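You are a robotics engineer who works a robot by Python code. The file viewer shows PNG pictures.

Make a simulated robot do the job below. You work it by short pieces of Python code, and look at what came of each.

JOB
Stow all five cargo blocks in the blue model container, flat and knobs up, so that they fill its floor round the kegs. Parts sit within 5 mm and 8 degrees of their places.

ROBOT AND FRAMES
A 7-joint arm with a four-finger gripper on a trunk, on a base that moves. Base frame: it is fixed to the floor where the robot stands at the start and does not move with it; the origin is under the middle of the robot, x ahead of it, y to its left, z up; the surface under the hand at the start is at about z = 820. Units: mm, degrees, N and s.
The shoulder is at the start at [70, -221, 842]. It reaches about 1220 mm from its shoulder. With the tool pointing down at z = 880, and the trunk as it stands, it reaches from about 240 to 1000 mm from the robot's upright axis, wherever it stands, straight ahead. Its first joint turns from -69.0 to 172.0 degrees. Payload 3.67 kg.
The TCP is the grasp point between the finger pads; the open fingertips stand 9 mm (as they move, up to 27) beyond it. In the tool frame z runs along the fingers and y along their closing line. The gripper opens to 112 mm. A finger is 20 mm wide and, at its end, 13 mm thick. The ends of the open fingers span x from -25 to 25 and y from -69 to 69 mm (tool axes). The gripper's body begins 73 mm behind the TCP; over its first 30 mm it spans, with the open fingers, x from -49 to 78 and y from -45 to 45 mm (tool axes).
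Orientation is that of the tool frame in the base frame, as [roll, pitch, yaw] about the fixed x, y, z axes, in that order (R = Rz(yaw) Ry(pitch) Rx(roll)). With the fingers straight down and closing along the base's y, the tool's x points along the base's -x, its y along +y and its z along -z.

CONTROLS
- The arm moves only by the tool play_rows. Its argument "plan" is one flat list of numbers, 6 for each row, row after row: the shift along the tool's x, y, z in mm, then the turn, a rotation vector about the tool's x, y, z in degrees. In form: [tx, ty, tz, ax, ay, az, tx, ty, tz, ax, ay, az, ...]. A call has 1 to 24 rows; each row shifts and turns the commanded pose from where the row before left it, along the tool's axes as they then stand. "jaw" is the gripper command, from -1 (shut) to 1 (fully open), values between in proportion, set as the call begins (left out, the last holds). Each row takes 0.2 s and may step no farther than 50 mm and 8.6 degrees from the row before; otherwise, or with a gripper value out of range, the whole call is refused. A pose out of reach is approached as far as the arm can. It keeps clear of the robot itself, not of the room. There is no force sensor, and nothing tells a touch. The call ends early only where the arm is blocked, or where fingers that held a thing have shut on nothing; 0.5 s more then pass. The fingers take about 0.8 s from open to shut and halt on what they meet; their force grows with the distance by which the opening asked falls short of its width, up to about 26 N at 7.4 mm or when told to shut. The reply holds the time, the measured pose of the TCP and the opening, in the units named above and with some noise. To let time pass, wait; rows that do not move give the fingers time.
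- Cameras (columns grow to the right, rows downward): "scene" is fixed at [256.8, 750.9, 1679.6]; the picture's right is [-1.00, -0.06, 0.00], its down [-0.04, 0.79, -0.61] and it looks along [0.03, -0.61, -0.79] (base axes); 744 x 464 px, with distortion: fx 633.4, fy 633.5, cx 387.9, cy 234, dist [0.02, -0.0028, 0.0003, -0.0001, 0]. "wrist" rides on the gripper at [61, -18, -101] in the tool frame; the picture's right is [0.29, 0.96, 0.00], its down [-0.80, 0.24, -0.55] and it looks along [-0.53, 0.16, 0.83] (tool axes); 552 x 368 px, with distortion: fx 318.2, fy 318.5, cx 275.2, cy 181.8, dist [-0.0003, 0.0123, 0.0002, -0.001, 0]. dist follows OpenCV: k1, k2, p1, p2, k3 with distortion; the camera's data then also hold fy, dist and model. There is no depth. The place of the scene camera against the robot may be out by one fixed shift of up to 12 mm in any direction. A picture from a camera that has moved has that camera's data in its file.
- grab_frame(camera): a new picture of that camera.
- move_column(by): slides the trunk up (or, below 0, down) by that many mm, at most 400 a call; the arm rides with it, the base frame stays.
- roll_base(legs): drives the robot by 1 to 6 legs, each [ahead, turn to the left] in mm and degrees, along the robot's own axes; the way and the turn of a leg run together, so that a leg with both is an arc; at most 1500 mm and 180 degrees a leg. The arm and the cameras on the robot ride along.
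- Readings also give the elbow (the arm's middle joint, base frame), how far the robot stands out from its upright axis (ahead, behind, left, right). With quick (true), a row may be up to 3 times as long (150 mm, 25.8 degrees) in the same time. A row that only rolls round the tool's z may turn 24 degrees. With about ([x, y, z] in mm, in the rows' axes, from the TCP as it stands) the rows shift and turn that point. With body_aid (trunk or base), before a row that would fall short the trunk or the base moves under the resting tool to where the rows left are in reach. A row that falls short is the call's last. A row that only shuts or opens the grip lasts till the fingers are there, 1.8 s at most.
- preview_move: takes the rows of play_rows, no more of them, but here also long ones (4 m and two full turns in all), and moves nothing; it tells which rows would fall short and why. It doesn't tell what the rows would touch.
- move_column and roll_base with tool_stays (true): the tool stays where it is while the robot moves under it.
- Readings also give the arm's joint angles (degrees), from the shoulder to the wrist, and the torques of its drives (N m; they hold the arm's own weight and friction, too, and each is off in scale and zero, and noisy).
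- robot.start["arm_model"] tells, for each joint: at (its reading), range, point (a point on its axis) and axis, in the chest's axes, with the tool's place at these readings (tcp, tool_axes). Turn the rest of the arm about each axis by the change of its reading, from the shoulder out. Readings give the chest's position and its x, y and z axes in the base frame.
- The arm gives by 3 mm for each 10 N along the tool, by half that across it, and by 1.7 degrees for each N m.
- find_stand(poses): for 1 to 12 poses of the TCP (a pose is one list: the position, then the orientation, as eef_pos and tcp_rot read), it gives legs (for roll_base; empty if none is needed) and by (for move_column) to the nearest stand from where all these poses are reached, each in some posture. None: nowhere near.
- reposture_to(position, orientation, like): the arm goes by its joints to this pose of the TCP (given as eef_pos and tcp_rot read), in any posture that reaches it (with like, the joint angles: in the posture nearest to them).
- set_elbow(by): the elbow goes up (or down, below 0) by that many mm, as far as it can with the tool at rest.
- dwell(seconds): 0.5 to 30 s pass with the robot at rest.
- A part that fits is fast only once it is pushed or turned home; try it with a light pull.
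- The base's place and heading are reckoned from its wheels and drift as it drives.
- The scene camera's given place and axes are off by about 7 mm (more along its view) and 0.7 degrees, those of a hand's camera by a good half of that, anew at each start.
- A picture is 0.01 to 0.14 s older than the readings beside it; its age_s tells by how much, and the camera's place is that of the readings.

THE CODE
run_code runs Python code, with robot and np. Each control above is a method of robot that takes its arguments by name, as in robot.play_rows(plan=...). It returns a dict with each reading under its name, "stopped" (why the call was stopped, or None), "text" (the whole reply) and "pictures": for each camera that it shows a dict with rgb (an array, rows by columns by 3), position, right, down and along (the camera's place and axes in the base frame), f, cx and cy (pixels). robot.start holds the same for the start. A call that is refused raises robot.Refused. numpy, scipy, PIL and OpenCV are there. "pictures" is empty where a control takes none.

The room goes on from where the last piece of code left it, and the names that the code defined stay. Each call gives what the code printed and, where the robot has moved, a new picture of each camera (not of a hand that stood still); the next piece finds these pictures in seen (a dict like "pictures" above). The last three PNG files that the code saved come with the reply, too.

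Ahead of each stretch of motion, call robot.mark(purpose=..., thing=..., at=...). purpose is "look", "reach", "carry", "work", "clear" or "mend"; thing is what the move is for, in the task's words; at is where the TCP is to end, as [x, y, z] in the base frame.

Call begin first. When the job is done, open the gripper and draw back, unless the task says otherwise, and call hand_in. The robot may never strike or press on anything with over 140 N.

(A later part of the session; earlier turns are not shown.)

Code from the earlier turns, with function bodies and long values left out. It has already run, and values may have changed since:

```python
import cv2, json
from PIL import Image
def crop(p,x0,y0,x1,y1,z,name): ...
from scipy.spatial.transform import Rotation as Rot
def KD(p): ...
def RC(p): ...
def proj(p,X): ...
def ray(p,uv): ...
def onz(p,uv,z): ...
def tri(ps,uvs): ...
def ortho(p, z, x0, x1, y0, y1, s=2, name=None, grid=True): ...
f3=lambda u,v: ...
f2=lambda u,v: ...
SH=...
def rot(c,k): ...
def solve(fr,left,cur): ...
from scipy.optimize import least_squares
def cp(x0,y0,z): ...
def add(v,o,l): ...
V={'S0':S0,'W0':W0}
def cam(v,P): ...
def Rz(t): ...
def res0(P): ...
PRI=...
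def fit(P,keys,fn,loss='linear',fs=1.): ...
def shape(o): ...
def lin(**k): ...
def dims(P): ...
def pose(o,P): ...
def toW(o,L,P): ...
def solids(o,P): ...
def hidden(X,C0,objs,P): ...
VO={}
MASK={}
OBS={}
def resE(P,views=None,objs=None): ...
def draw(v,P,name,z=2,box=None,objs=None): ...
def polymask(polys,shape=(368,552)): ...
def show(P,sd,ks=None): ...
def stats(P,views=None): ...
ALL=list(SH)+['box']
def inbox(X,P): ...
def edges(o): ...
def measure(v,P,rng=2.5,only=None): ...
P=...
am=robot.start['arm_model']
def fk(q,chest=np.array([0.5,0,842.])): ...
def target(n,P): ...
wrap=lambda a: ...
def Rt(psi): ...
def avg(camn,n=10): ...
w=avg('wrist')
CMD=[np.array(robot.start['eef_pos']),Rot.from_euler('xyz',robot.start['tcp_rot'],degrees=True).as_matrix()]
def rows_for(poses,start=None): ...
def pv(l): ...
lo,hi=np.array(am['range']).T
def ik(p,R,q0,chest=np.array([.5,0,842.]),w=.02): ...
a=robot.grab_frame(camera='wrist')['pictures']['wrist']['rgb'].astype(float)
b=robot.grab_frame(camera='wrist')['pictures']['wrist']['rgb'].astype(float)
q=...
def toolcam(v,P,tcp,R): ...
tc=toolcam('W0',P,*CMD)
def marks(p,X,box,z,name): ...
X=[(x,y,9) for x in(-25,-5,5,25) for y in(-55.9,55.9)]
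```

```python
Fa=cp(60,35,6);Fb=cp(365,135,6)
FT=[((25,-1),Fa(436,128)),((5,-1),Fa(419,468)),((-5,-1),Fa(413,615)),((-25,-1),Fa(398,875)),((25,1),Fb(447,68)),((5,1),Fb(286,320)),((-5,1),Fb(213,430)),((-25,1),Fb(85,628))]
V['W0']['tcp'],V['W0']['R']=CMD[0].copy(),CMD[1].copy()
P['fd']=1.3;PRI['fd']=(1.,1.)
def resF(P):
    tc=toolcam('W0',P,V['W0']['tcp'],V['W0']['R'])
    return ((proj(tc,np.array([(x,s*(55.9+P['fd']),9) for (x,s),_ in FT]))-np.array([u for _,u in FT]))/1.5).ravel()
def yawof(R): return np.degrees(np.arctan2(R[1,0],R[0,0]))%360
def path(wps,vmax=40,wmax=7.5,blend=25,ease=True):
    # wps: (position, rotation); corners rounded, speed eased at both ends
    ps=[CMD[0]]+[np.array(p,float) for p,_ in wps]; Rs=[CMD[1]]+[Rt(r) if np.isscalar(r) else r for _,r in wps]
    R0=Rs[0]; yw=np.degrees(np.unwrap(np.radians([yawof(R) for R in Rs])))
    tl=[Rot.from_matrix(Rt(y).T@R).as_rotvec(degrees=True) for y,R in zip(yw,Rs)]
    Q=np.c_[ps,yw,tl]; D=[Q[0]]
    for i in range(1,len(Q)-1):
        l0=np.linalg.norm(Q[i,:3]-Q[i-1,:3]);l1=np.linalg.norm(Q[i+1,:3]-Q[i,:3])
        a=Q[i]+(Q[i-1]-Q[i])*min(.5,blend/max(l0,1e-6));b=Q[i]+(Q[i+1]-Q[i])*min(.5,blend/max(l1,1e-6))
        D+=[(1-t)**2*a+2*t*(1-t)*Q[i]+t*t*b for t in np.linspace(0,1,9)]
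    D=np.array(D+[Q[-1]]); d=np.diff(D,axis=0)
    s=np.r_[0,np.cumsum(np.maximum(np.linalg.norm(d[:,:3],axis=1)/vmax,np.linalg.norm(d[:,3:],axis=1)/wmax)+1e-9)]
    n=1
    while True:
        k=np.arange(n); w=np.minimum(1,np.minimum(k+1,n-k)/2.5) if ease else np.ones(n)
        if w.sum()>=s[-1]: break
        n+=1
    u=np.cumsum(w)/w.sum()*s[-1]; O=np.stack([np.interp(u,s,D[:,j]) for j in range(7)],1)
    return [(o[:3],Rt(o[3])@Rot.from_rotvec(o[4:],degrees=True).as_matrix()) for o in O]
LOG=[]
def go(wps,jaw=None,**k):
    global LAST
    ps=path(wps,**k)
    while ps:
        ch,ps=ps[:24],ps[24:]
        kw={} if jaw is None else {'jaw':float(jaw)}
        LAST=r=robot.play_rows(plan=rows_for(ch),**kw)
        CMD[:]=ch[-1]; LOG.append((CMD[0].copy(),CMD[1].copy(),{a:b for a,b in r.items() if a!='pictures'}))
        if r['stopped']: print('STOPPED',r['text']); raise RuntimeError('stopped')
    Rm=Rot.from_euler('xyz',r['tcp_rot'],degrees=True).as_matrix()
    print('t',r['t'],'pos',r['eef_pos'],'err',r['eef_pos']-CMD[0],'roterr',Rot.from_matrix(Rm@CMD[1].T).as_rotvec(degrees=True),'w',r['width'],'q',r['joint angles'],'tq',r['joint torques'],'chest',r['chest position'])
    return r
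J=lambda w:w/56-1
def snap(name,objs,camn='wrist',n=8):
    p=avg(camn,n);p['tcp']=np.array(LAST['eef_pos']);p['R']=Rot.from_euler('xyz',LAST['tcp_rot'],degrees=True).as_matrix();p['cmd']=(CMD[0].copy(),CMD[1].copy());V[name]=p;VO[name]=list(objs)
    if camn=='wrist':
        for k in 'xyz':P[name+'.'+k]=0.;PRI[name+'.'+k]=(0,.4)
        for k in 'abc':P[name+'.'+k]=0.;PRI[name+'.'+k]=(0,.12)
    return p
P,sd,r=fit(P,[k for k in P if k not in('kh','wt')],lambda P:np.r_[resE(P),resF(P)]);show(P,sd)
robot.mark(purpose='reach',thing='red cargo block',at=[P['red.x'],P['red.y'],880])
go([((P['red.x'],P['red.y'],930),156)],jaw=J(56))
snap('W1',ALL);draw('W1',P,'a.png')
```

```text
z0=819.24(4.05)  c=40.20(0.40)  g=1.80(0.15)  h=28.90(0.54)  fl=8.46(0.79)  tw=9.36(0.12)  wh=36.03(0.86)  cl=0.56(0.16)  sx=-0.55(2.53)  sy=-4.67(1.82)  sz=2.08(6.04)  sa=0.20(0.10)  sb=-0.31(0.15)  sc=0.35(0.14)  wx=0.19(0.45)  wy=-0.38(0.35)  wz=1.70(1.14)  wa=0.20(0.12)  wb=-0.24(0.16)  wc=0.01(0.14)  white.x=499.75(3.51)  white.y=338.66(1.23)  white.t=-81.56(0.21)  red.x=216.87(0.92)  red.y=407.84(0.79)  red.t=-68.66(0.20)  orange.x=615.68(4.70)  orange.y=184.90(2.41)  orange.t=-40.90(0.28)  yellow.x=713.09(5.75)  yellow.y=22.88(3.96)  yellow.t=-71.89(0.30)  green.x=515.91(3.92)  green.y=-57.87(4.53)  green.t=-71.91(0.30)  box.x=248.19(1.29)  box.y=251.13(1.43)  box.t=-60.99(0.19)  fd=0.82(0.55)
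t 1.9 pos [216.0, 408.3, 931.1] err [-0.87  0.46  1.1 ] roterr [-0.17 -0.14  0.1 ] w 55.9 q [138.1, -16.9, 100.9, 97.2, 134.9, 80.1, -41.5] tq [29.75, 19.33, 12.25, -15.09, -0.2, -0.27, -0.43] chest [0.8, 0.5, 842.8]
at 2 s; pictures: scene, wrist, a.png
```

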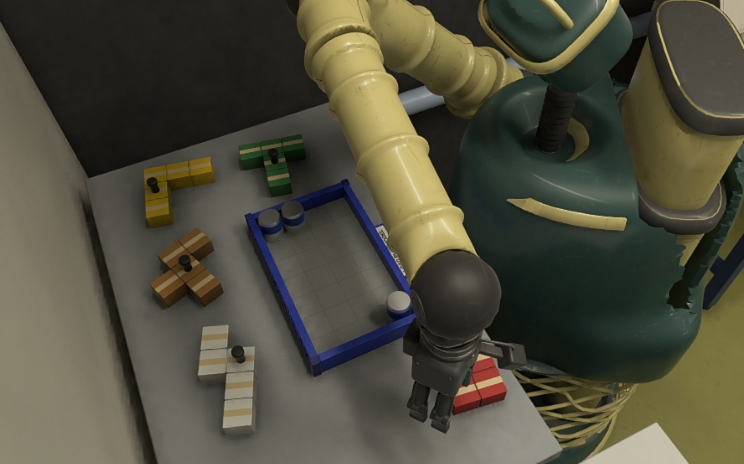

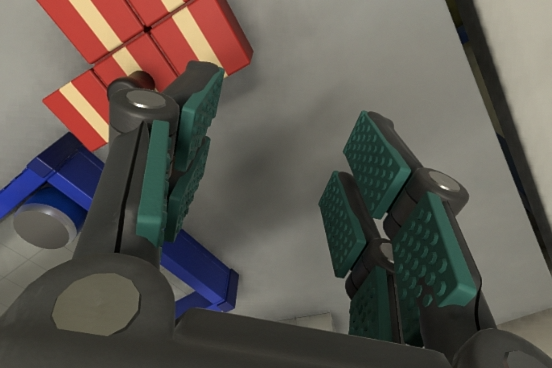

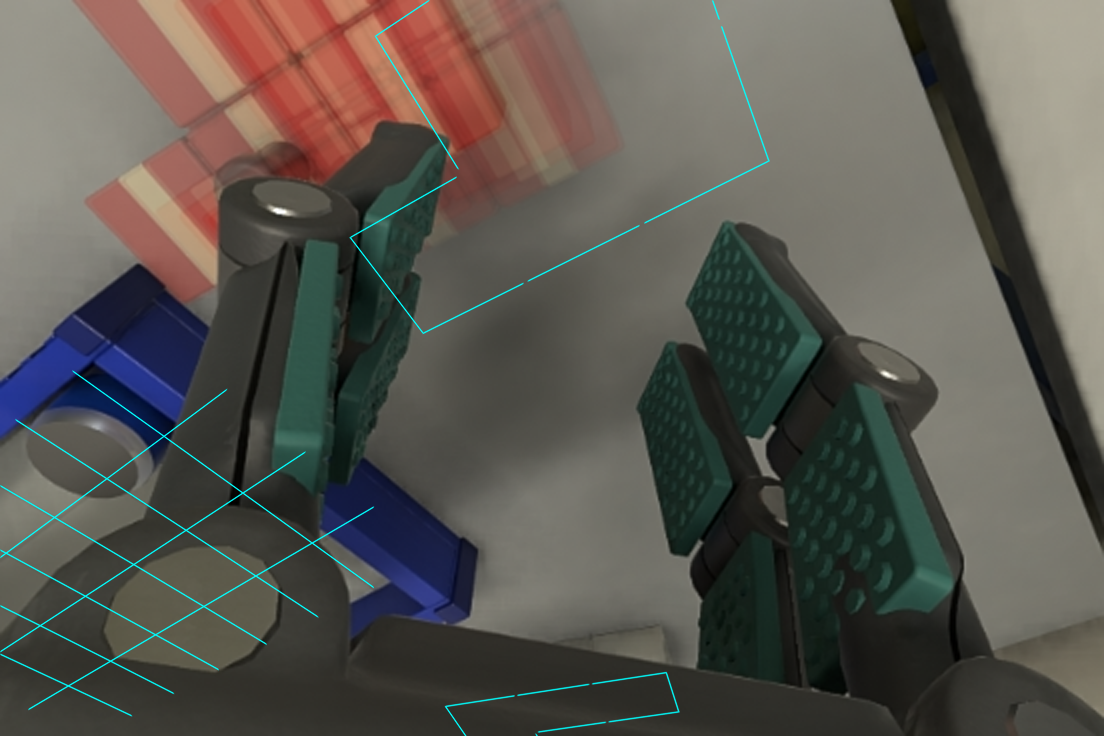

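```python
import time
a=robot.grab_frame(camera='wrist')['pictures']['wrist']['rgb'].astype(float)
time.sleep(1.)
snap('W1',['red_2','box']);snap('S1',['red_2','box','white','orange','yellow','green'],'scene')
b=robot.grab_frame(camera='wrist')['pictures']['wrist']['rgb'].astype(float);print('diff',(a-b).std(),(np.abs(a-b).max(2)>30).sum())
q=cam('W1',P);X=onz(q,[(42,99),(146,30),(252,62)],P['z0']+P['h']);print(X)
def init2(o,L,X):
    L=np.array(L,float);X=np.array(X)[:,:2];a=L-L.mean(0);b=X-X.mean(0)
    t=np.degrees(np.arctan2((a[:,0]*b[:,1]-a[:,1]*b[:,0]).sum(),(a*b).sum()));c=X.mean(0)-Rz(t)[:2,:2]@L.mean(0)
    P[o+'.x'],P[o+'.y'],P[o+'.t']=c[0],c[1],t;print(o,c,t)
init2('red_2',[(59,-19),(-20,-20),(-59,19)],X)
draw('W1',P,'a.png');draw('S1',P,'b.png',3,(120,110,540,464))
```

```text
diff 1.0849719379041645 0
[[199.6  272.29 848.14]
 [171.51 345.33 848.14]
 [194.14 397.54 848.14]]
red_2 [196.99 334.48] -69.51014286278986
at 2 s; pictures: a.png, b.png
```

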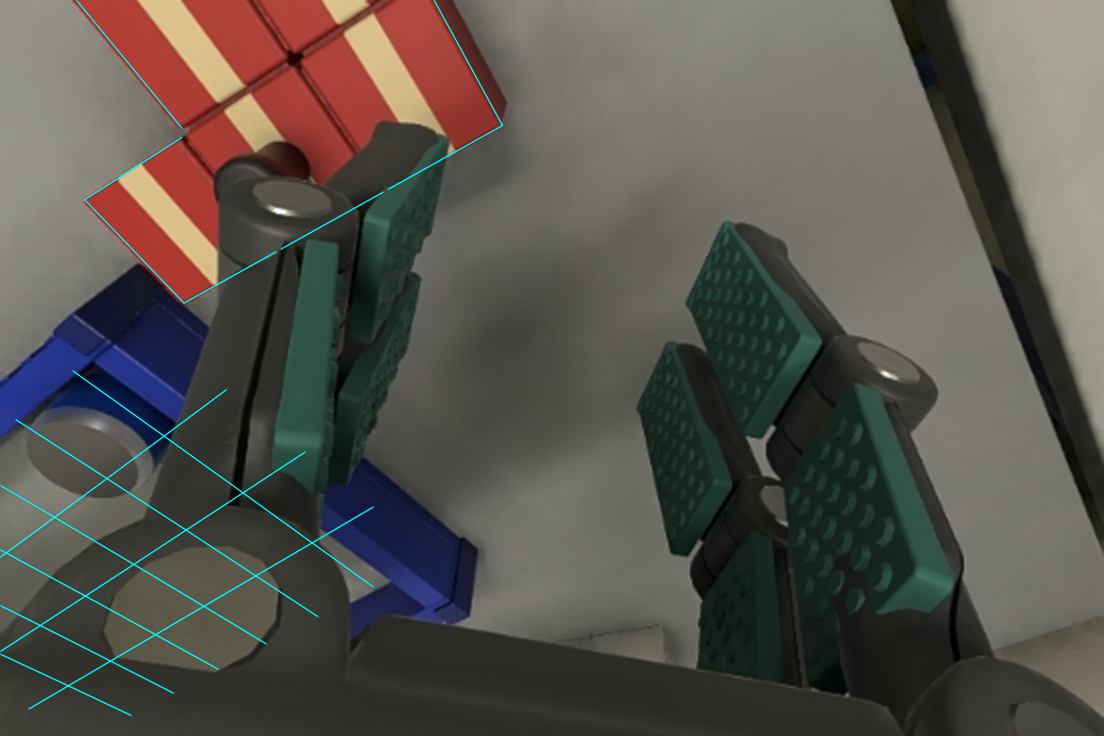

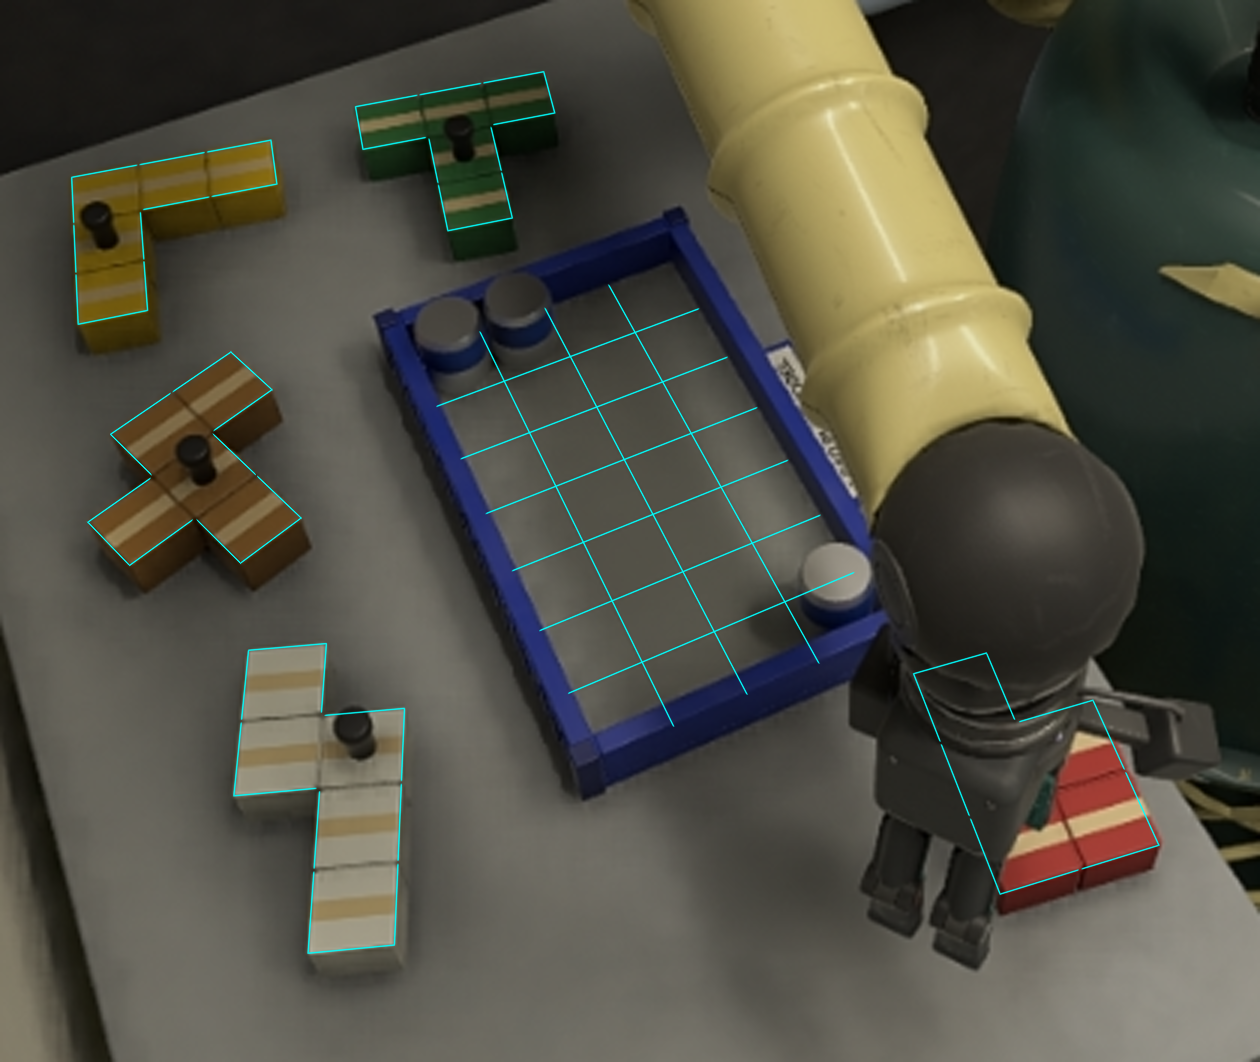

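```python
M56=polymask([[(0,320),(45,272),(73,258),(108,140),(108,95),(120,86),(165,88),(187,60),(226,65),(212,140),(205,190),(175,242),(161,246),(162,268),(176,312),(190,306),(348,335),(345,282),(317,203),(334,168),(350,170),(342,150),(362,108),(392,118),(420,165),(455,172),(470,195),(460,218),(482,280),(495,326),(530,335),(552,355),(552,368),(0,368)]])
MASK['W1']=M56
V.pop('S1');VO.pop('S1')
FIX={'kh','wt'}
def refit(views,rngs=(3,2),allv=True):
    global P,sd
    for rg in rngs:
        for v in views: measure(v,P,rg)
        P,sd,r=fit(P,[k for k in P if k not in FIX],lambda P:np.r_[resE(P),resF(P)])
    stats(P,views)
refit(['W1'],(4,3,2));show(P,sd);draw('W1',P,'a.png')
x,y=P['red_2.x'],P['red_2.y']
for ps in(156,140,120):
    pv([((x,y,925),ps),((x,y,876),ps),((x,y,940),ps),((330,228,950),ps+98),((330,228,885),ps+98),((330,228,960),ps+98)])
```

```text
W1 {'box': (5, 0.04), 'red_2': (33, 0.16)}
z0=821.33(1.49)  c=39.97(0.13)  g=2.14(0.09)  h=29.15(0.46)  fl=8.29(0.66)  tw=9.34(0.06)  wh=35.69(0.72)  cl=0.47(0.15)  sx=0.54(2.32)  sy=-4.66(1.67)  sz=6.30(2.29)  sa=0.18(0.09)  sb=-0.37(0.15)  sc=0.39(0.14)  wx=0.13(0.38)  wy=-0.62(0.29)  wz=2.05(1.11)  wa=0.09(0.08)  wb=-0.23(0.13)  wc=0.02(0.14)  white.x=498.36(1.35)  white.y=339.04(0.98)  white.t=-81.58(0.21)  red.x=217.19(0.67)  red.y=407.84(0.50)  red.t=-68.67(0.20)  orange.x=613.43(1.79)  orange.y=186.15(1.40)  orange.t=-40.92(0.28)  yellow.x=710.47(2.28)  yellow.y=25.33(1.89)  yellow.t=-71.94(0.30)  green.x=514.30(1.93)  green.y=-54.73(1.68)  green.t=-71.98(0.29)  box.x=248.42(0.85)  box.y=252.08(0.67)  box.t=-61.02(0.18)  fd=0.66(0.53)  W1.x=-0.17(0.35)  W1.y=-0.17(0.37)  W1.z=-0.09(0.39)  W1.a=-0.14(0.09)  W1.b=0.04(0.08)  W1.c=-0.06(0.08)  red_2.x=196.39(0.68)  red_2.y=333.89(0.46)  red_2.t=-69.40(0.20)
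every row is in reach
every row is in reach
every row is in reach
at 2 s; pictures: scene, wrist, a.png
```

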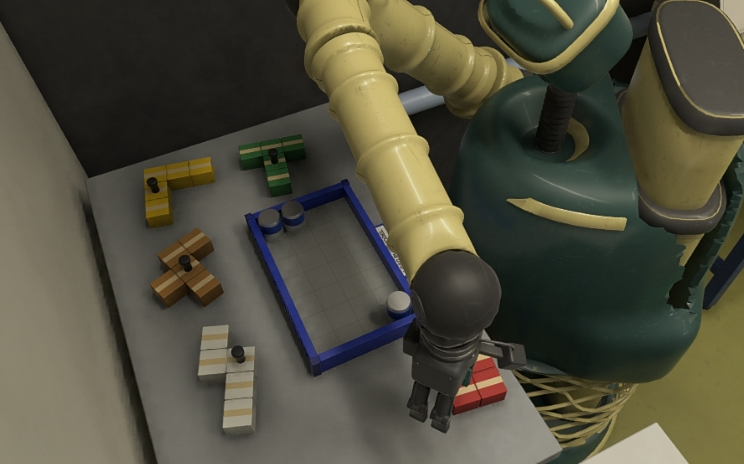

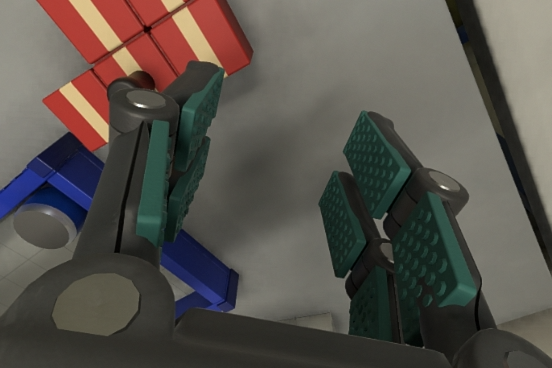

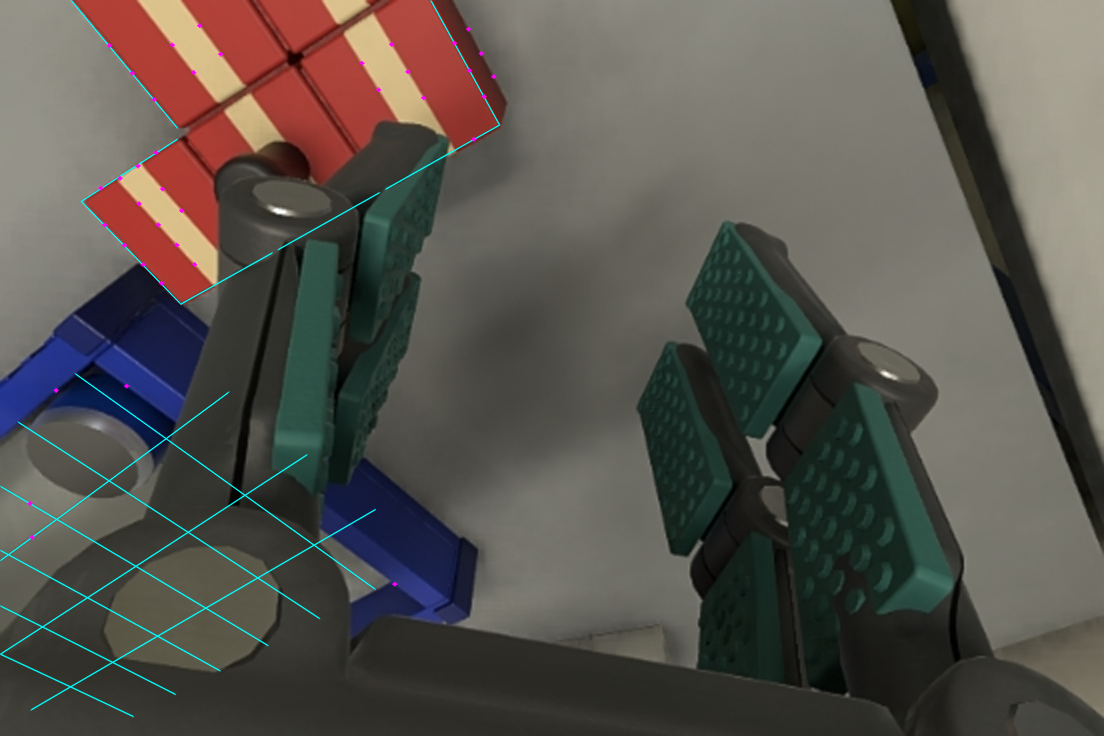

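```python
x,y=P['red_2.x']+.5,P['red_2.y']-.2
robot.mark(purpose='reach',thing='red cargo block',at=[x,y,882])
go([((x,y,925),156),((x,y,882),156)],jaw=J(45),blend=18,vmax=30)
snap('W2',['red_2','box']);draw('W2',P,'a.png')
```

```text
t 3.8 pos [198.5, 331.8, 882.3] err [ 1.61 -1.89  0.3 ] roterr [-0.17 -0.14  0.1 ] w 45.2 q [137.0, -11.2, 100.0, 111.2, 133.3, 73.9, -36.0] tq [29.52, 15.76, 11.81, -15.23, -0.04, -0.08, -0.42] chest [0.9, 0.6, 842.0]
at 4 s; pictures: scene, wrist, a.png
```

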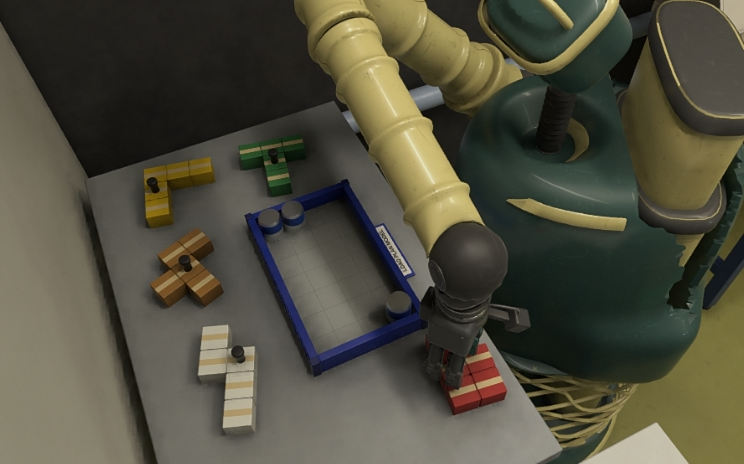

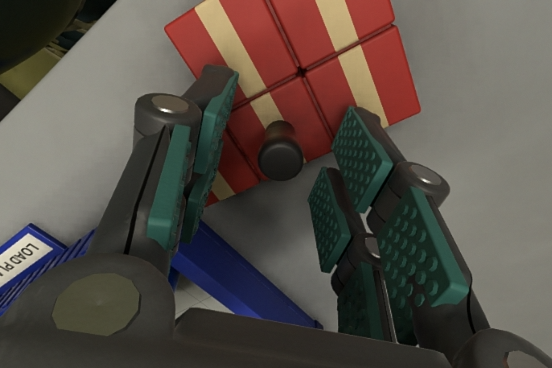

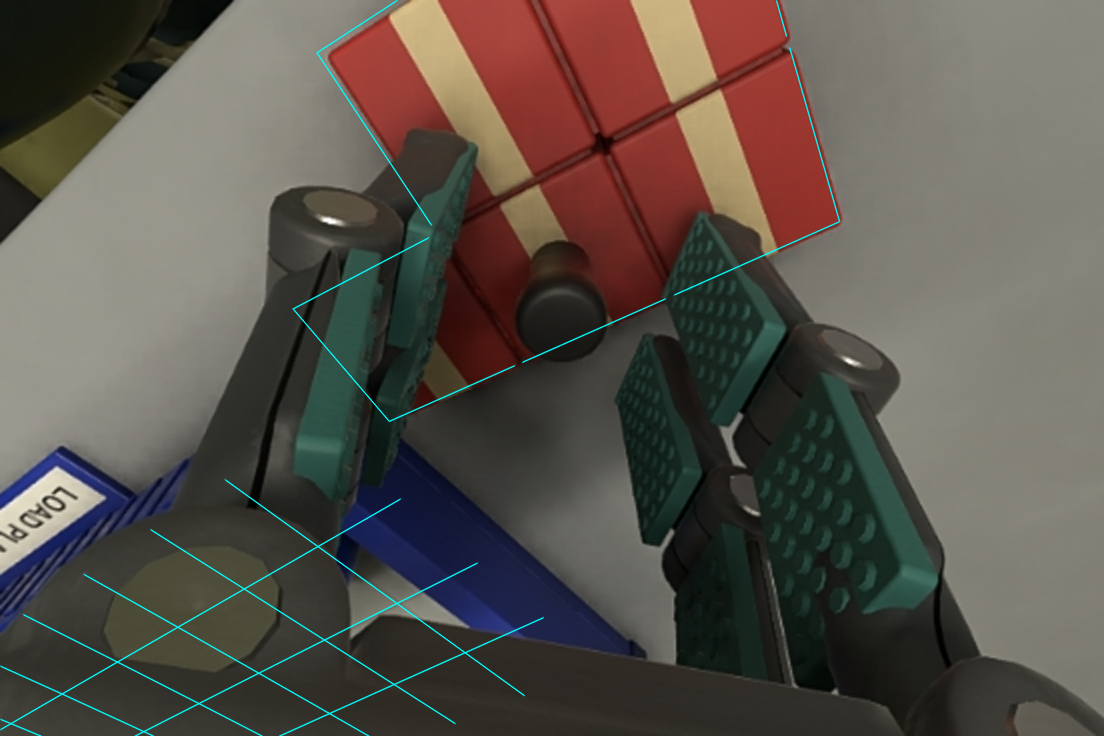

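```python
M45=polymask([[(0,320),(45,272),(92,254),(132,150),(134,102),(150,92),(185,92),(205,64),(242,69),(222,145),(212,192),(192,243),(172,252),(166,280),(176,312),(190,306),(338,335),(330,280),(322,275),(306,200),(323,165),(338,168),(331,148),(350,104),(380,112),(405,160),(436,163),(452,187),(440,210),(473,278),(472,305),(484,326),(530,335),(552,355),(552,368),(0,368)]])
MASK['W2']=M45
RR=1.2
_measure=measure
def measure(v,P,rng=2.5,only=None):
    _measure(v,P,rng,only); q=cam(v,P); dm=dims(P)
    for o in (only or VO[v]):
        if o not in OBS[v] or o=='box': continue
        L,uv,n,sg,ty=OBS[v][o]; R,t=pose(o,P); l=L@dm; X=toW(o,l,P)
        for i in range(len(L)):
            if ty[i] in('top','bot'):
                d=l[i,:2]-np.round(l[i,:2]/P['c'])*P['c']; k=np.argmax(np.abs(d)); no=R[:,k]*np.sign(d[k]); zz=R[:,2]*(1 if ty[i]=='top' else -1); vw=q['position']-X[i]
                if ty[i]=='top' and vw@no>0: m=(no+zz)/2**.5; sg[i]=.6
                else:
                    m=np.cross(vw,np.cross(no,zz)); m/=np.linalg.norm(m); m*=np.sign(m@(no+zz))
                uv[i]+=proj(q,X[i])-proj(q,X[i]+RR*(m-no-zz))
            elif ty[i]=='tape': uv[i]+=proj(q,X[i])-proj(q,X[i]+.2*R[:,2])
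measure('W2',P,6)
P,sd,r=fit(P,[k for k in P if k not in FIX],lambda P:np.r_[resE(P),resF(P)])
refit(list(V),(3,2));show(P,sd);draw('W2',P,'a.png',4,(150,0,440,220))
def bytype(v,o):
    q=cam(v,P);L,uv,n,sg,ty=OBS[v][o];e=((proj(q,toW(o,L@dims(P),P))-uv)*n).sum(1);ty=np.array(ty)
    for t in set(ty):print(v,o,t,e[ty==t])
bytype('W2','red_2');bytype('W1','red_2');bytype('W0','red')
def intool(v,o,L=None):
    p=V[v];q=cam(v,P);dR=Rot.from_rotvec(np.radians([P[v+'.'+k] for k in 'abc'])).as_matrix();d=np.array([P[v+'.'+k] for k in 'xyz'])
    Rm=dR@p['R'];tm=p['position']+d+dR@(p['tcp']-p['position'])
    X=toW(o,[0,0,P['h']] if L is None else L,P);return Rm.T@(X-tm),X-tm,tm,Rm
print(intool('W2','red_2')[:3])
crop(V['W2'],230,40,370,190,7,'b.png')
```

```text
S0 {'white': (22, 0.08), 'green': (22, 0.08), 'yellow': (19, 0.07), 'orange': (19, 0.05), 'red': (23, 0.03), 'box': (61, 0.13)}
W0 {'white': (20, 0.11), 'orange': (4, 0.09), 'red': (25, 0.12), 'box': (12, 0.13)}
W1 {'box': (5, 0.16), 'red_2': (33, 0.09)}
W2 {'box': (1, 0.02), 'red_2': (25, 0.03)}
z0=820.20(1.23)  c=39.95(0.09)  g=1.34(0.08)  h=29.58(0.45)  fl=8.24(0.64)  tw=9.34(0.04)  wh=35.95(0.69)  cl=0.57(0.16)  sx=0.24(2.32)  sy=-6.96(1.73)  sz=5.34(1.79)  sa=0.01(0.09)  sb=-0.38(0.15)  sc=0.33(0.13)  wx=-0.21(0.35)  wy=-0.63(0.28)  wz=2.16(1.09)  wa=0.10(0.07)  wb=-0.10(0.12)  wc=0.03(0.13)  white.x=499.08(1.08)  white.y=339.91(0.91)  white.t=-81.50(0.21)  red.x=217.10(0.63)  red.y=408.34(0.43)  red.t=-68.64(0.19)  orange.x=614.19(1.40)  orange.y=187.22(1.30)  orange.t=-40.93(0.27)  yellow.x=711.07(1.81)  yellow.y=26.69(1.71)  yellow.t=-71.93(0.30)  green.x=514.98(1.62)  green.y=-53.43(1.42)  green.t=-71.86(0.30)  box.x=248.98(0.77)  box.y=252.41(0.62)  box.t=-60.98(0.17)  fd=0.63(0.53)  W1.x=-0.03(0.33)  W1.y=0.01(0.31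)  W1.z=-0.13(0.31)  W1.a=-0.02(0.08)  W1.b=0.02(0.08)  W1.c=-0.08(0.07)  red_2.x=197.02(0.63)  red_2.y=334.51(0.36)  red_2.t=-69.37(0.19)  W2.x=-0.25(0.31)  W2.y=-0.28(0.31)  W2.z=0.13(0.34)  W2.a=-0.09(0.09)  W2.b=0.05(0.09)  W2.c=0.02(0.09)
W2 red_2 top [-0.34  0.01 -0.1   0.18 -0.01 -0.01  0.   -0.02 -0.04 -0.1  -0.07]
W2 red_2 tape [-0.08 -0.01  0.    0.01 -0.02 -0.01 -0.08 -0.04 -0.02 -0.04  0.03  0.02  0.07 -0.12]
W1 red_2 top [-0.08 -0.09 -0.08  0.02 -0.17  0.52  0.83 -0.25  0.12  0.14  0.17  1.03 -0.09 -0.1  -0.15]
W1 red_2 bot [-0.2  -0.16 -0.29]
W1 red_2 tape [-0.   -0.03  0.04  0.   -0.04 -0.08  0.08  0.05 -0.04  0.02  0.04 -0.07 -0.11  0.1   0.07]
W0 red top [ 0.14  0.14  0.77  0.83 -0.07 -0.14 -0.09 -0.12  0.1   0.    0.79  0.83 -0.18]
W0 red tape [ 0.05  0.15 -0.15 -0.09  0.09  0.07 -0.   -0.06  0.14  0.03  0.16  0.  ]
(array([ 2.41,  2.53, 32.58]), array([ -1.13,   3.14, -32.6 ]), array([198.15, 331.38, 882.39]))
at 4 s; pictures: a.png, b.png
```

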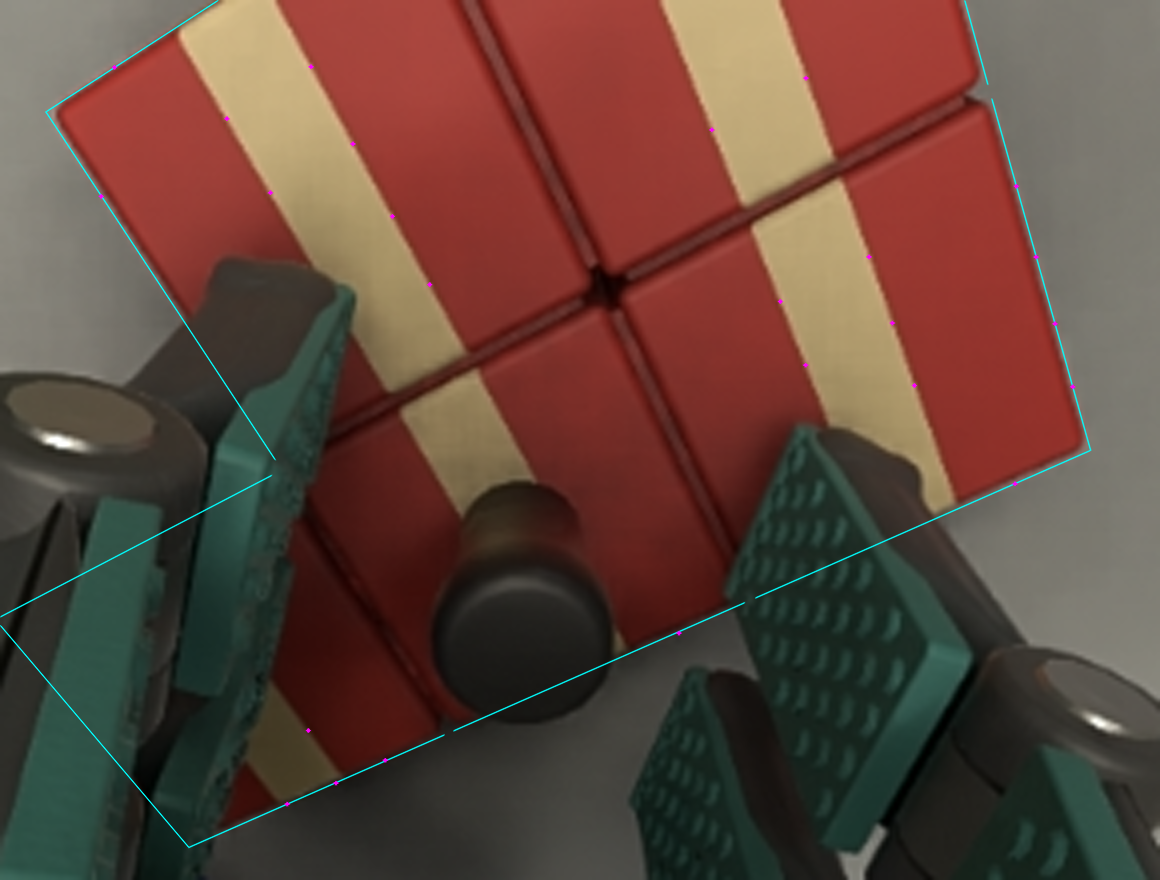

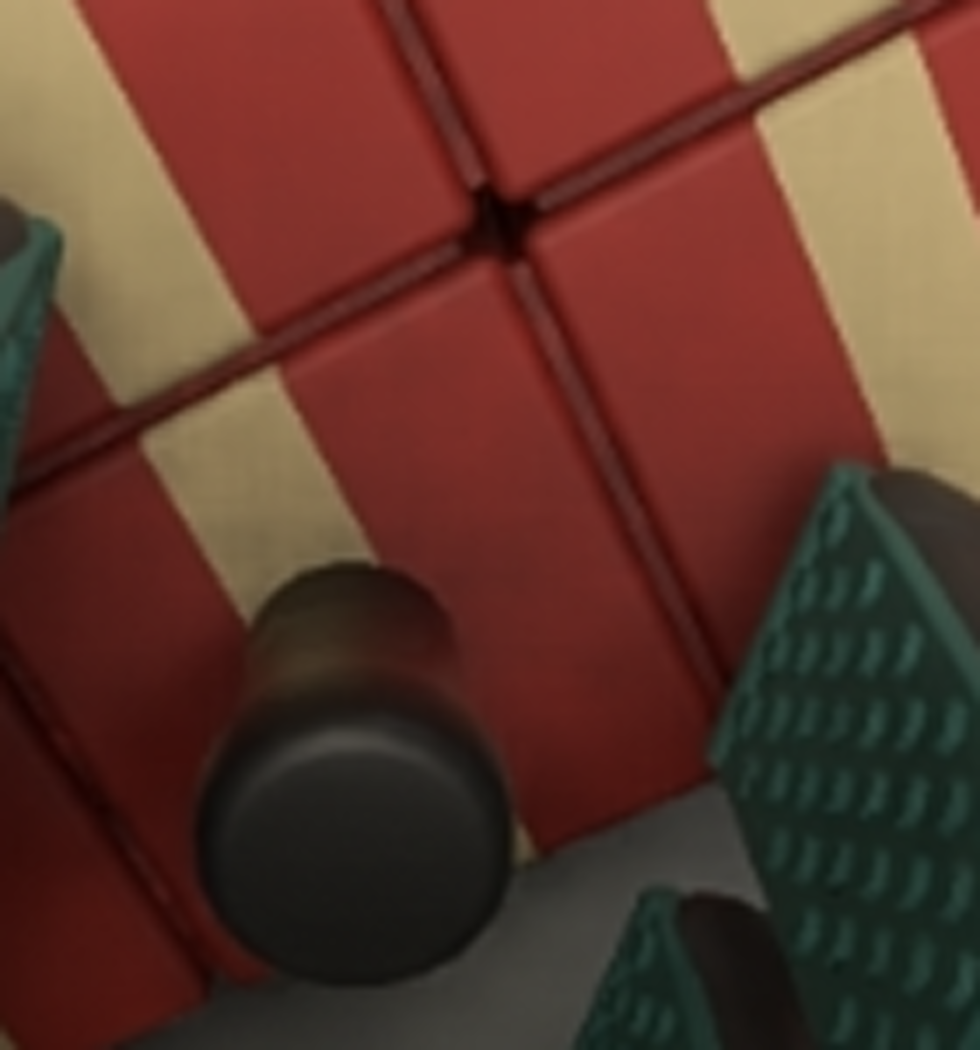

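```python
def step(d=(0,0,0),dyaw=0.,jaw=None,n=1,tilt=(0,0)):
    global LAST
    dR=np.array([tilt[0],tilt[1],dyaw],float)
    ch=[(CMD[0]+np.array(d,float)*(k+1)/n,Rot.from_rotvec(dR*(k+1)/n,degrees=True).as_matrix()@CMD[1]) for k in range(n)]
    LAST=r=robot.play_rows(plan=rows_for(ch),**({} if jaw is None else {'jaw':float(jaw)}))
    CMD[:]=ch[-1]; LOG.append((CMD[0].copy(),CMD[1].copy(),{a:b for a,b in r.items() if a!='pictures'}))
    Rm=Rot.from_euler('xyz',r['tcp_rot'],degrees=True).as_matrix()
    print('t',r['t'],'pos',r['eef_pos'],'err',r['eef_pos']-CMD[0],'roterr',Rot.from_matrix(Rm@CMD[1].T).as_rotvec(degrees=True),'w',r['width'],'q',r['joint angles'],'tq',r['joint torques'])
    if r['stopped']: print('STOPPED',r['text']); raise RuntimeError('stopped')
    return r
robot.mark(purpose='reach',thing='red cargo block',at=[P['red_2.x'],P['red_2.y'],881.5])
r=step((-1.1,2.8,-.8))
off=np.array([P['red_2.x'],P['red_2.y']])-r['eef_pos'][:2];print(off)
if np.linalg.norm(off)<1.5:
    step(jaw=-1)
    snap('W3',['red_h3']);draw('W3',P,'a.png',objs=['red_2'])
```

```text
t 4.3 pos [197.4, 335.9, 881.6] err [ 1.61 -0.59  0.4 ] roterr [-0.17 -0.14  0.1 ] w 45.2 q [137.0, -11.6, 100.0, 110.8, 133.4, 73.9, -36.0] tq [30.19, 16.01, 11.57, -14.93, -0.04, -0.09, -0.39]
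[-0.38 -1.39]
t 5.3 pos [197.7, 335.6, 881.6] err [ 1.91 -0.89  0.4 ] roterr [-0.17 -0.14  0.1 ] w 13.7 q [137.0, -11.5, 100.0, 110.8, 133.3, 73.9, -36.0] tq [29.45, 15.33, 11.53, -14.49, -0.08, -0.17, -0.36]
at 5 s; pictures: scene, wrist, a.png
```

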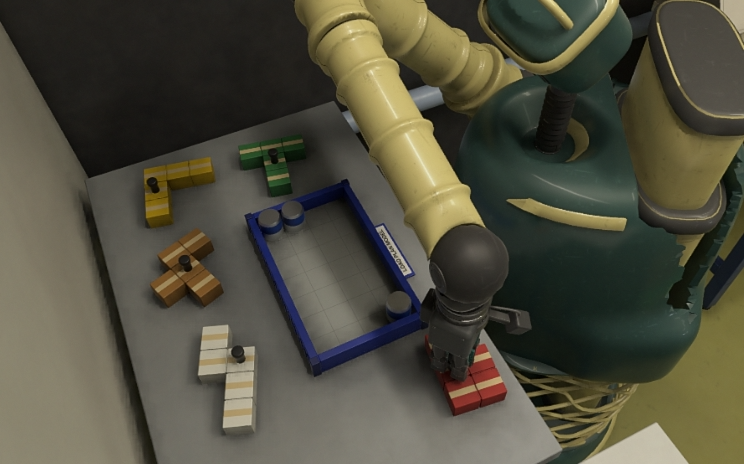

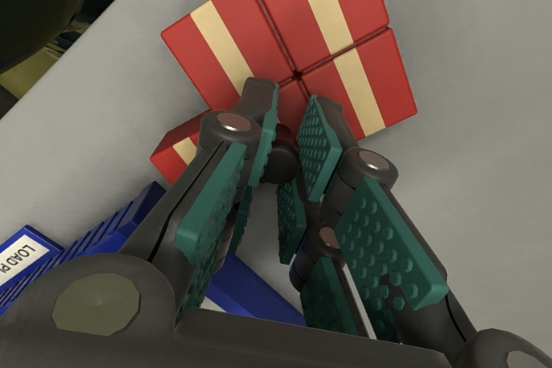

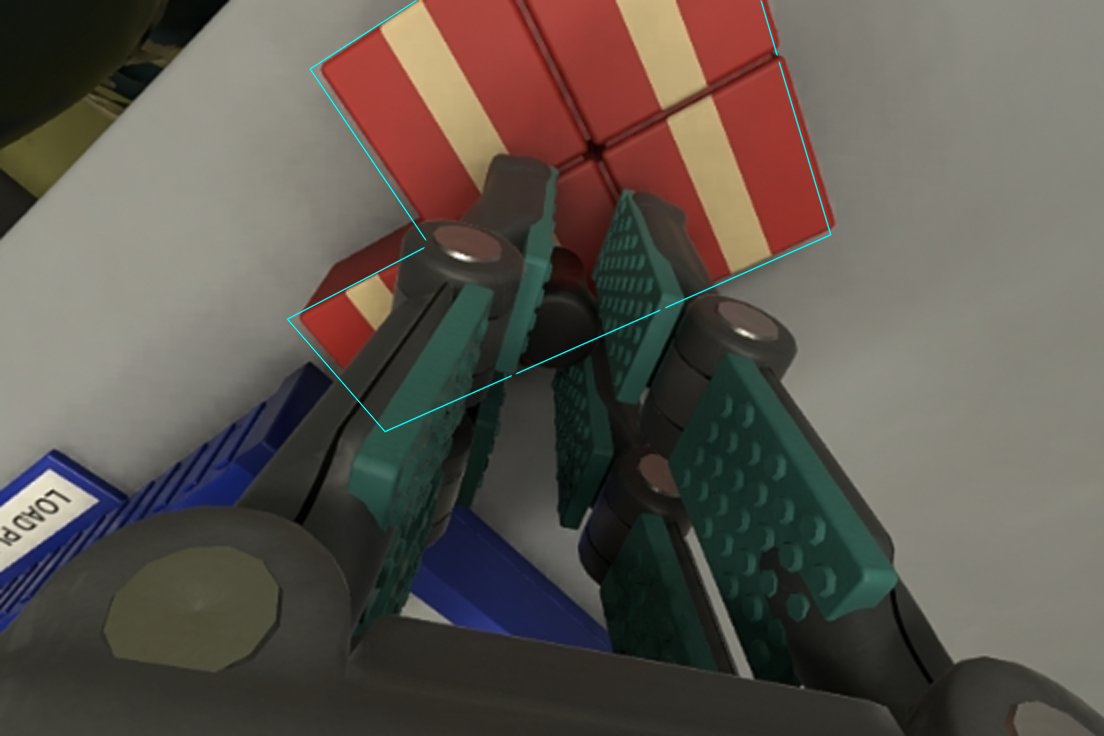

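```python
M14=polymask([[(0,320),(45,272),(92,254),(118,250),(158,198),(196,158),(202,118),(230,108),(246,76),(280,80),(280,120),(296,130),(312,93),(342,103),(362,146),(385,152),(399,172),(390,192),(448,272),(448,295),(462,345),(484,326),(530,335),(552,355),(552,368),(0,368)]])
M14[:]&=~(cv2.erode(cv2.fillPoly(np.zeros((368,552),np.uint8),[np.array([(255,188),(275,186),(278,264),(290,270),(300,300),(300,322),(200,305),(228,254),(240,250)],np.int32)],1),np.ones((7,7),np.uint8))>0)
HK='xyztab'
def setpose(o,R,t):
    z=R[:,2];ax=np.cross([0,0,1],z);s=np.linalg.norm(ax);rv=ax/max(s,1e-9)*np.degrees(np.arcsin(s))
    P[o+'.x'],P[o+'.y'],P[o+'.z']=t;P[o+'.a'],P[o+'.b']=rv[:2];P[o+'.t']=wrap(yawof(Rot.from_rotvec(-rv,degrees=True).as_matrix()@R))
def incam(v,o):
    q=cam(v,P);Rc=RC(q);R,t=pose(o,P);return Rc.T@R,Rc.T@(t-q['position'])
def fitheld(v,o,rngs=(5,3,2)):
    global P,HC
    ks=[o+'.'+k for k in HK]
    for rg in rngs:
        measure(v,P,rg,[o]);P,s,r=fit(P,ks,lambda P:resE(P,[v],[o]))
    FIX.update(ks);HC=incam(v,o);show(P,s)
    a,_,tm,Rm=intool(v,o,[0,0,P['h']+22]);R,_=pose(o,P);Rl=Rm.T@R
    print(' knob head in tool',a,'up axis in tool(deg)',np.degrees(Rl[:2,2]),'yaw in tool',round(yawof(Rl),2))
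def fromcam(v,o):
    q=cam(v,P);Rc=RC(q);setpose(o,Rc@HC[0],q['position']+Rc@HC[1])
MASK['W3']=M14
setpose('red_h3',*pose('red_2',P));fitheld('W3','red_h3');stats(P,['W3'])
OBS.pop('W3');FIX.update('W3.'+k for k in 'xyzabc')
X,t=target('red',P);dy=wrap(t-P['red_h3.t']);ps=yawof(CMD[1])+dy;print(X,ps)
robot.mark(purpose='carry',thing='red cargo block',at=[X[0],X[1],890])
c0=CMD[0].copy()
go([((c0[0],c0[1],955),156),((X[0],X[1],955),ps),((X[0],X[1],941),ps)],blend=22)
snap('W4',['red_h4','box','white','orange','yellow','green']);MASK['W4']=M14;fromcam('W4','red_h4');draw('W4',P,'a.png')
```

```text
red_h3.x=196.44(0.11)  red_h3.y=336.11(0.06)  red_h3.z=819.86(0.12)  red_h3.t=-68.68(0.05)  red_h3.a=0.13(0.14)  red_h3.b=0.08(0.22)
 knob head in tool [ 1.28 -0.11 10.16] up axis in tool(deg) [-0.33 -0.19] yaw in tool 224.78
W3 {'red_h3': (36, 0.05)}
[330.44 229.09 828.44] 253.7021221102773
t 9.2 pos [330.2, 228.0, 941.3] err [-0.24 -1.09  0.3 ] roterr [ 0.22  0.04 -0.  ] w 13.7 q [114.1, 0.7, 112.4, 113.4, 121.4, 99.2, -133.5] tq [44.71, 5.59, 13.89, -11.26, -0.17, -0.25, -0.34] chest [0.8, 0.4, 841.9]
at 9 s; pictures: scene, wrist, a.png
```

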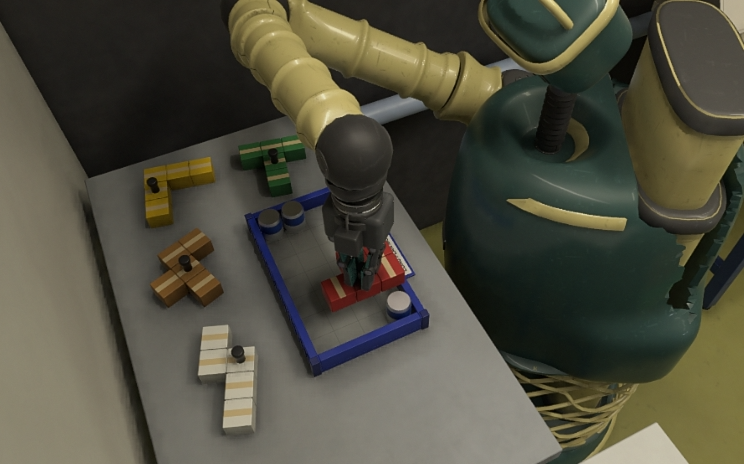

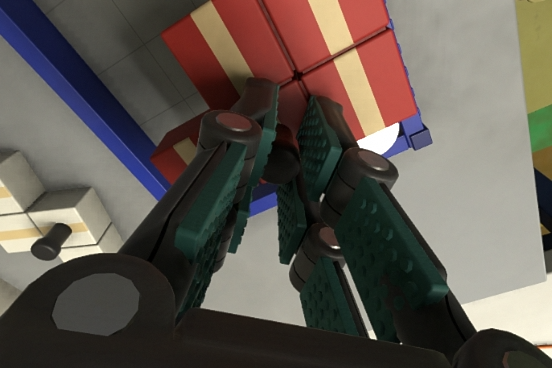

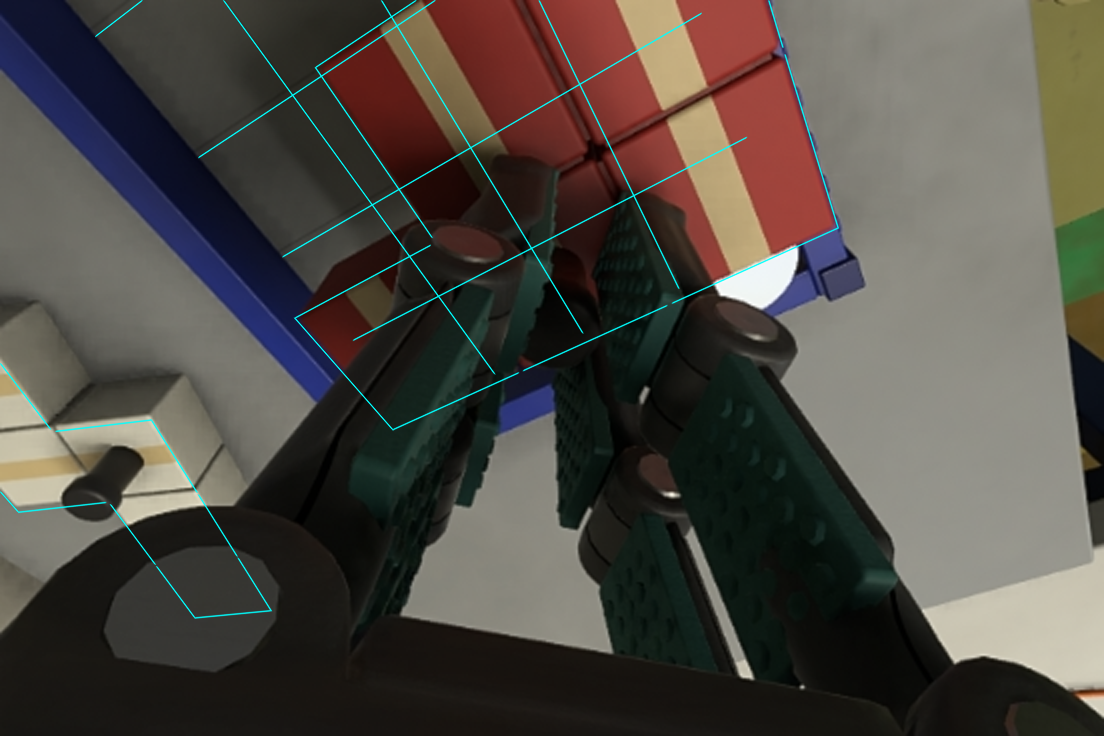

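```python
def static(): return [o for v in OBS for o in OBS[v] if '_h' not in o]
def refit(views,rngs=(3,2),keys=None):
    global P,sd
    for rg in rngs:
        for v in views: measure(v,P,rg,[o for o in VO[v] if '_h' not in o])
        st=static()
        if keys: P,sd,r=fit(P,keys,lambda P:resE(P,views,st))
        else: P,sd,r=fit(P,[k for k in P if k not in FIX and '_h' not in k],lambda P:np.r_[resE(P,None,st),resF(P)])
    stats(P,views)
def where(o,P_=None,pr=True):
    Q=P_ or P;n=o.split('_')[0];X,t=target(n,Q);R,p=pose(o,Q);Rb=Rz(Q['box.t'])
    e=Rb.T@(p-X);dy=wrap(Q[o+'.t']-t)
    if pr:
        print(o,'offset in box axes',e,'yaw',round(dy,2),'tilt',np.degrees((Rb.T@R)[:2,2]))
        print('  cells',[(Rb.T@(toW(o,[i*Q['c'],j*Q['c'],0],Q)-X-Rz(t)@[i*Q['c'],j*Q['c'],0])).round(1).tolist() for i,j in SH[n]])
    return p-X,dy
refit(['W4']);show(P,sd)
fromcam('W4','red_h4');fitheld('W4','red_h4');where('red_h4');draw('W4',P,'a.png')
snap('S4',['red_h4','box'],'scene');draw('S4',P,'b.png',6,(260,200,440,380));V.pop('S4');
```

```text
W4 {'white': (20, 0.29), 'box': (19, 0.05)}
z0=819.30(0.86)  c=40.07(0.08)  g=1.33(0.07)  h=29.19(0.28)  fl=7.64(0.38)  tw=9.37(0.04)  wh=35.04(0.39)  cl=0.42(0.12)  sx=1.00(2.15)  sy=-6.96(1.64)  sz=4.57(1.68)  sa=0.00(0.08)  sb=-0.47(0.13)  sc=0.35(0.11)  wx=0.00(0.32)  wy=-0.66(0.25)  wz=2.83(0.92)  wa=0.09(0.06)  wb=-0.18(0.09)  wc=-0.01(0.12)  white.x=500.39(0.65)  white.y=339.52(0.66)  white.t=-81.43(0.19)  red.x=217.69(0.42)  red.y=408.17(0.36)  red.t=-68.62(0.17)  orange.x=615.99(0.86)  orange.y=186.46(0.99)  orange.t=-40.91(0.25)  yellow.x=713.29(1.21)  yellow.y=25.46(1.34)  yellow.t=-71.95(0.28)  green.x=516.59(1.12)  green.y=-54.75(1.11)  green.t=-71.87(0.29)  box.x=249.75(0.47)  box.y=251.82(0.44)  box.t=-60.98(0.14)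  fd=0.32(0.45)  W1.x=0.01(0.32)  W1.y=0.15(0.30)  W1.z=-0.34(0.29)  W1.a=0.04(0.08)  W1.b=0.03(0.07)  W1.c=-0.08(0.07)  red_2.x=197.51(0.45)  red_2.y=334.51(0.34)  red_2.t=-69.37(0.16)  W2.x=-0.25(0.29)  W2.y=-0.29(0.31)  W2.z=-0.13(0.32)  W2.a=-0.06(0.09)  W2.b=0.09(0.09)  W2.c=0.02(0.09)  W4.x=-0.14(0.37)  W4.y=0.13(0.37)  W4.z=0.34(0.34)  W4.a=0.09(0.09)  W4.b=0.02(0.09)  W4.c=0.04(0.07)
red_h4.x=330.01(0.09)  red_h4.y=229.00(0.13)  red_h4.z=878.81(0.14)  red_h4.t=28.94(0.06)  red_h4.a=-0.19(0.28)  red_h4.b=0.07(0.18)
 knob head in tool [-0.82  0.14 11.73] up axis in tool(deg) [-0.48  0.12] yaw in tool 224.8
red_h4 offset in box axes [-1.22 -0.99 51.87] yaw -0.08 tilt [-0.13  0.15]
  cells [[-1.2, -1.0, 51.9], [-1.2, -1.0, 51.8], [-1.3, -1.0, 52.0], [-1.2, -1.0, 52.0], [-1.3, -1.0, 52.1]]
at 9 s; pictures: a.png, b.png
```

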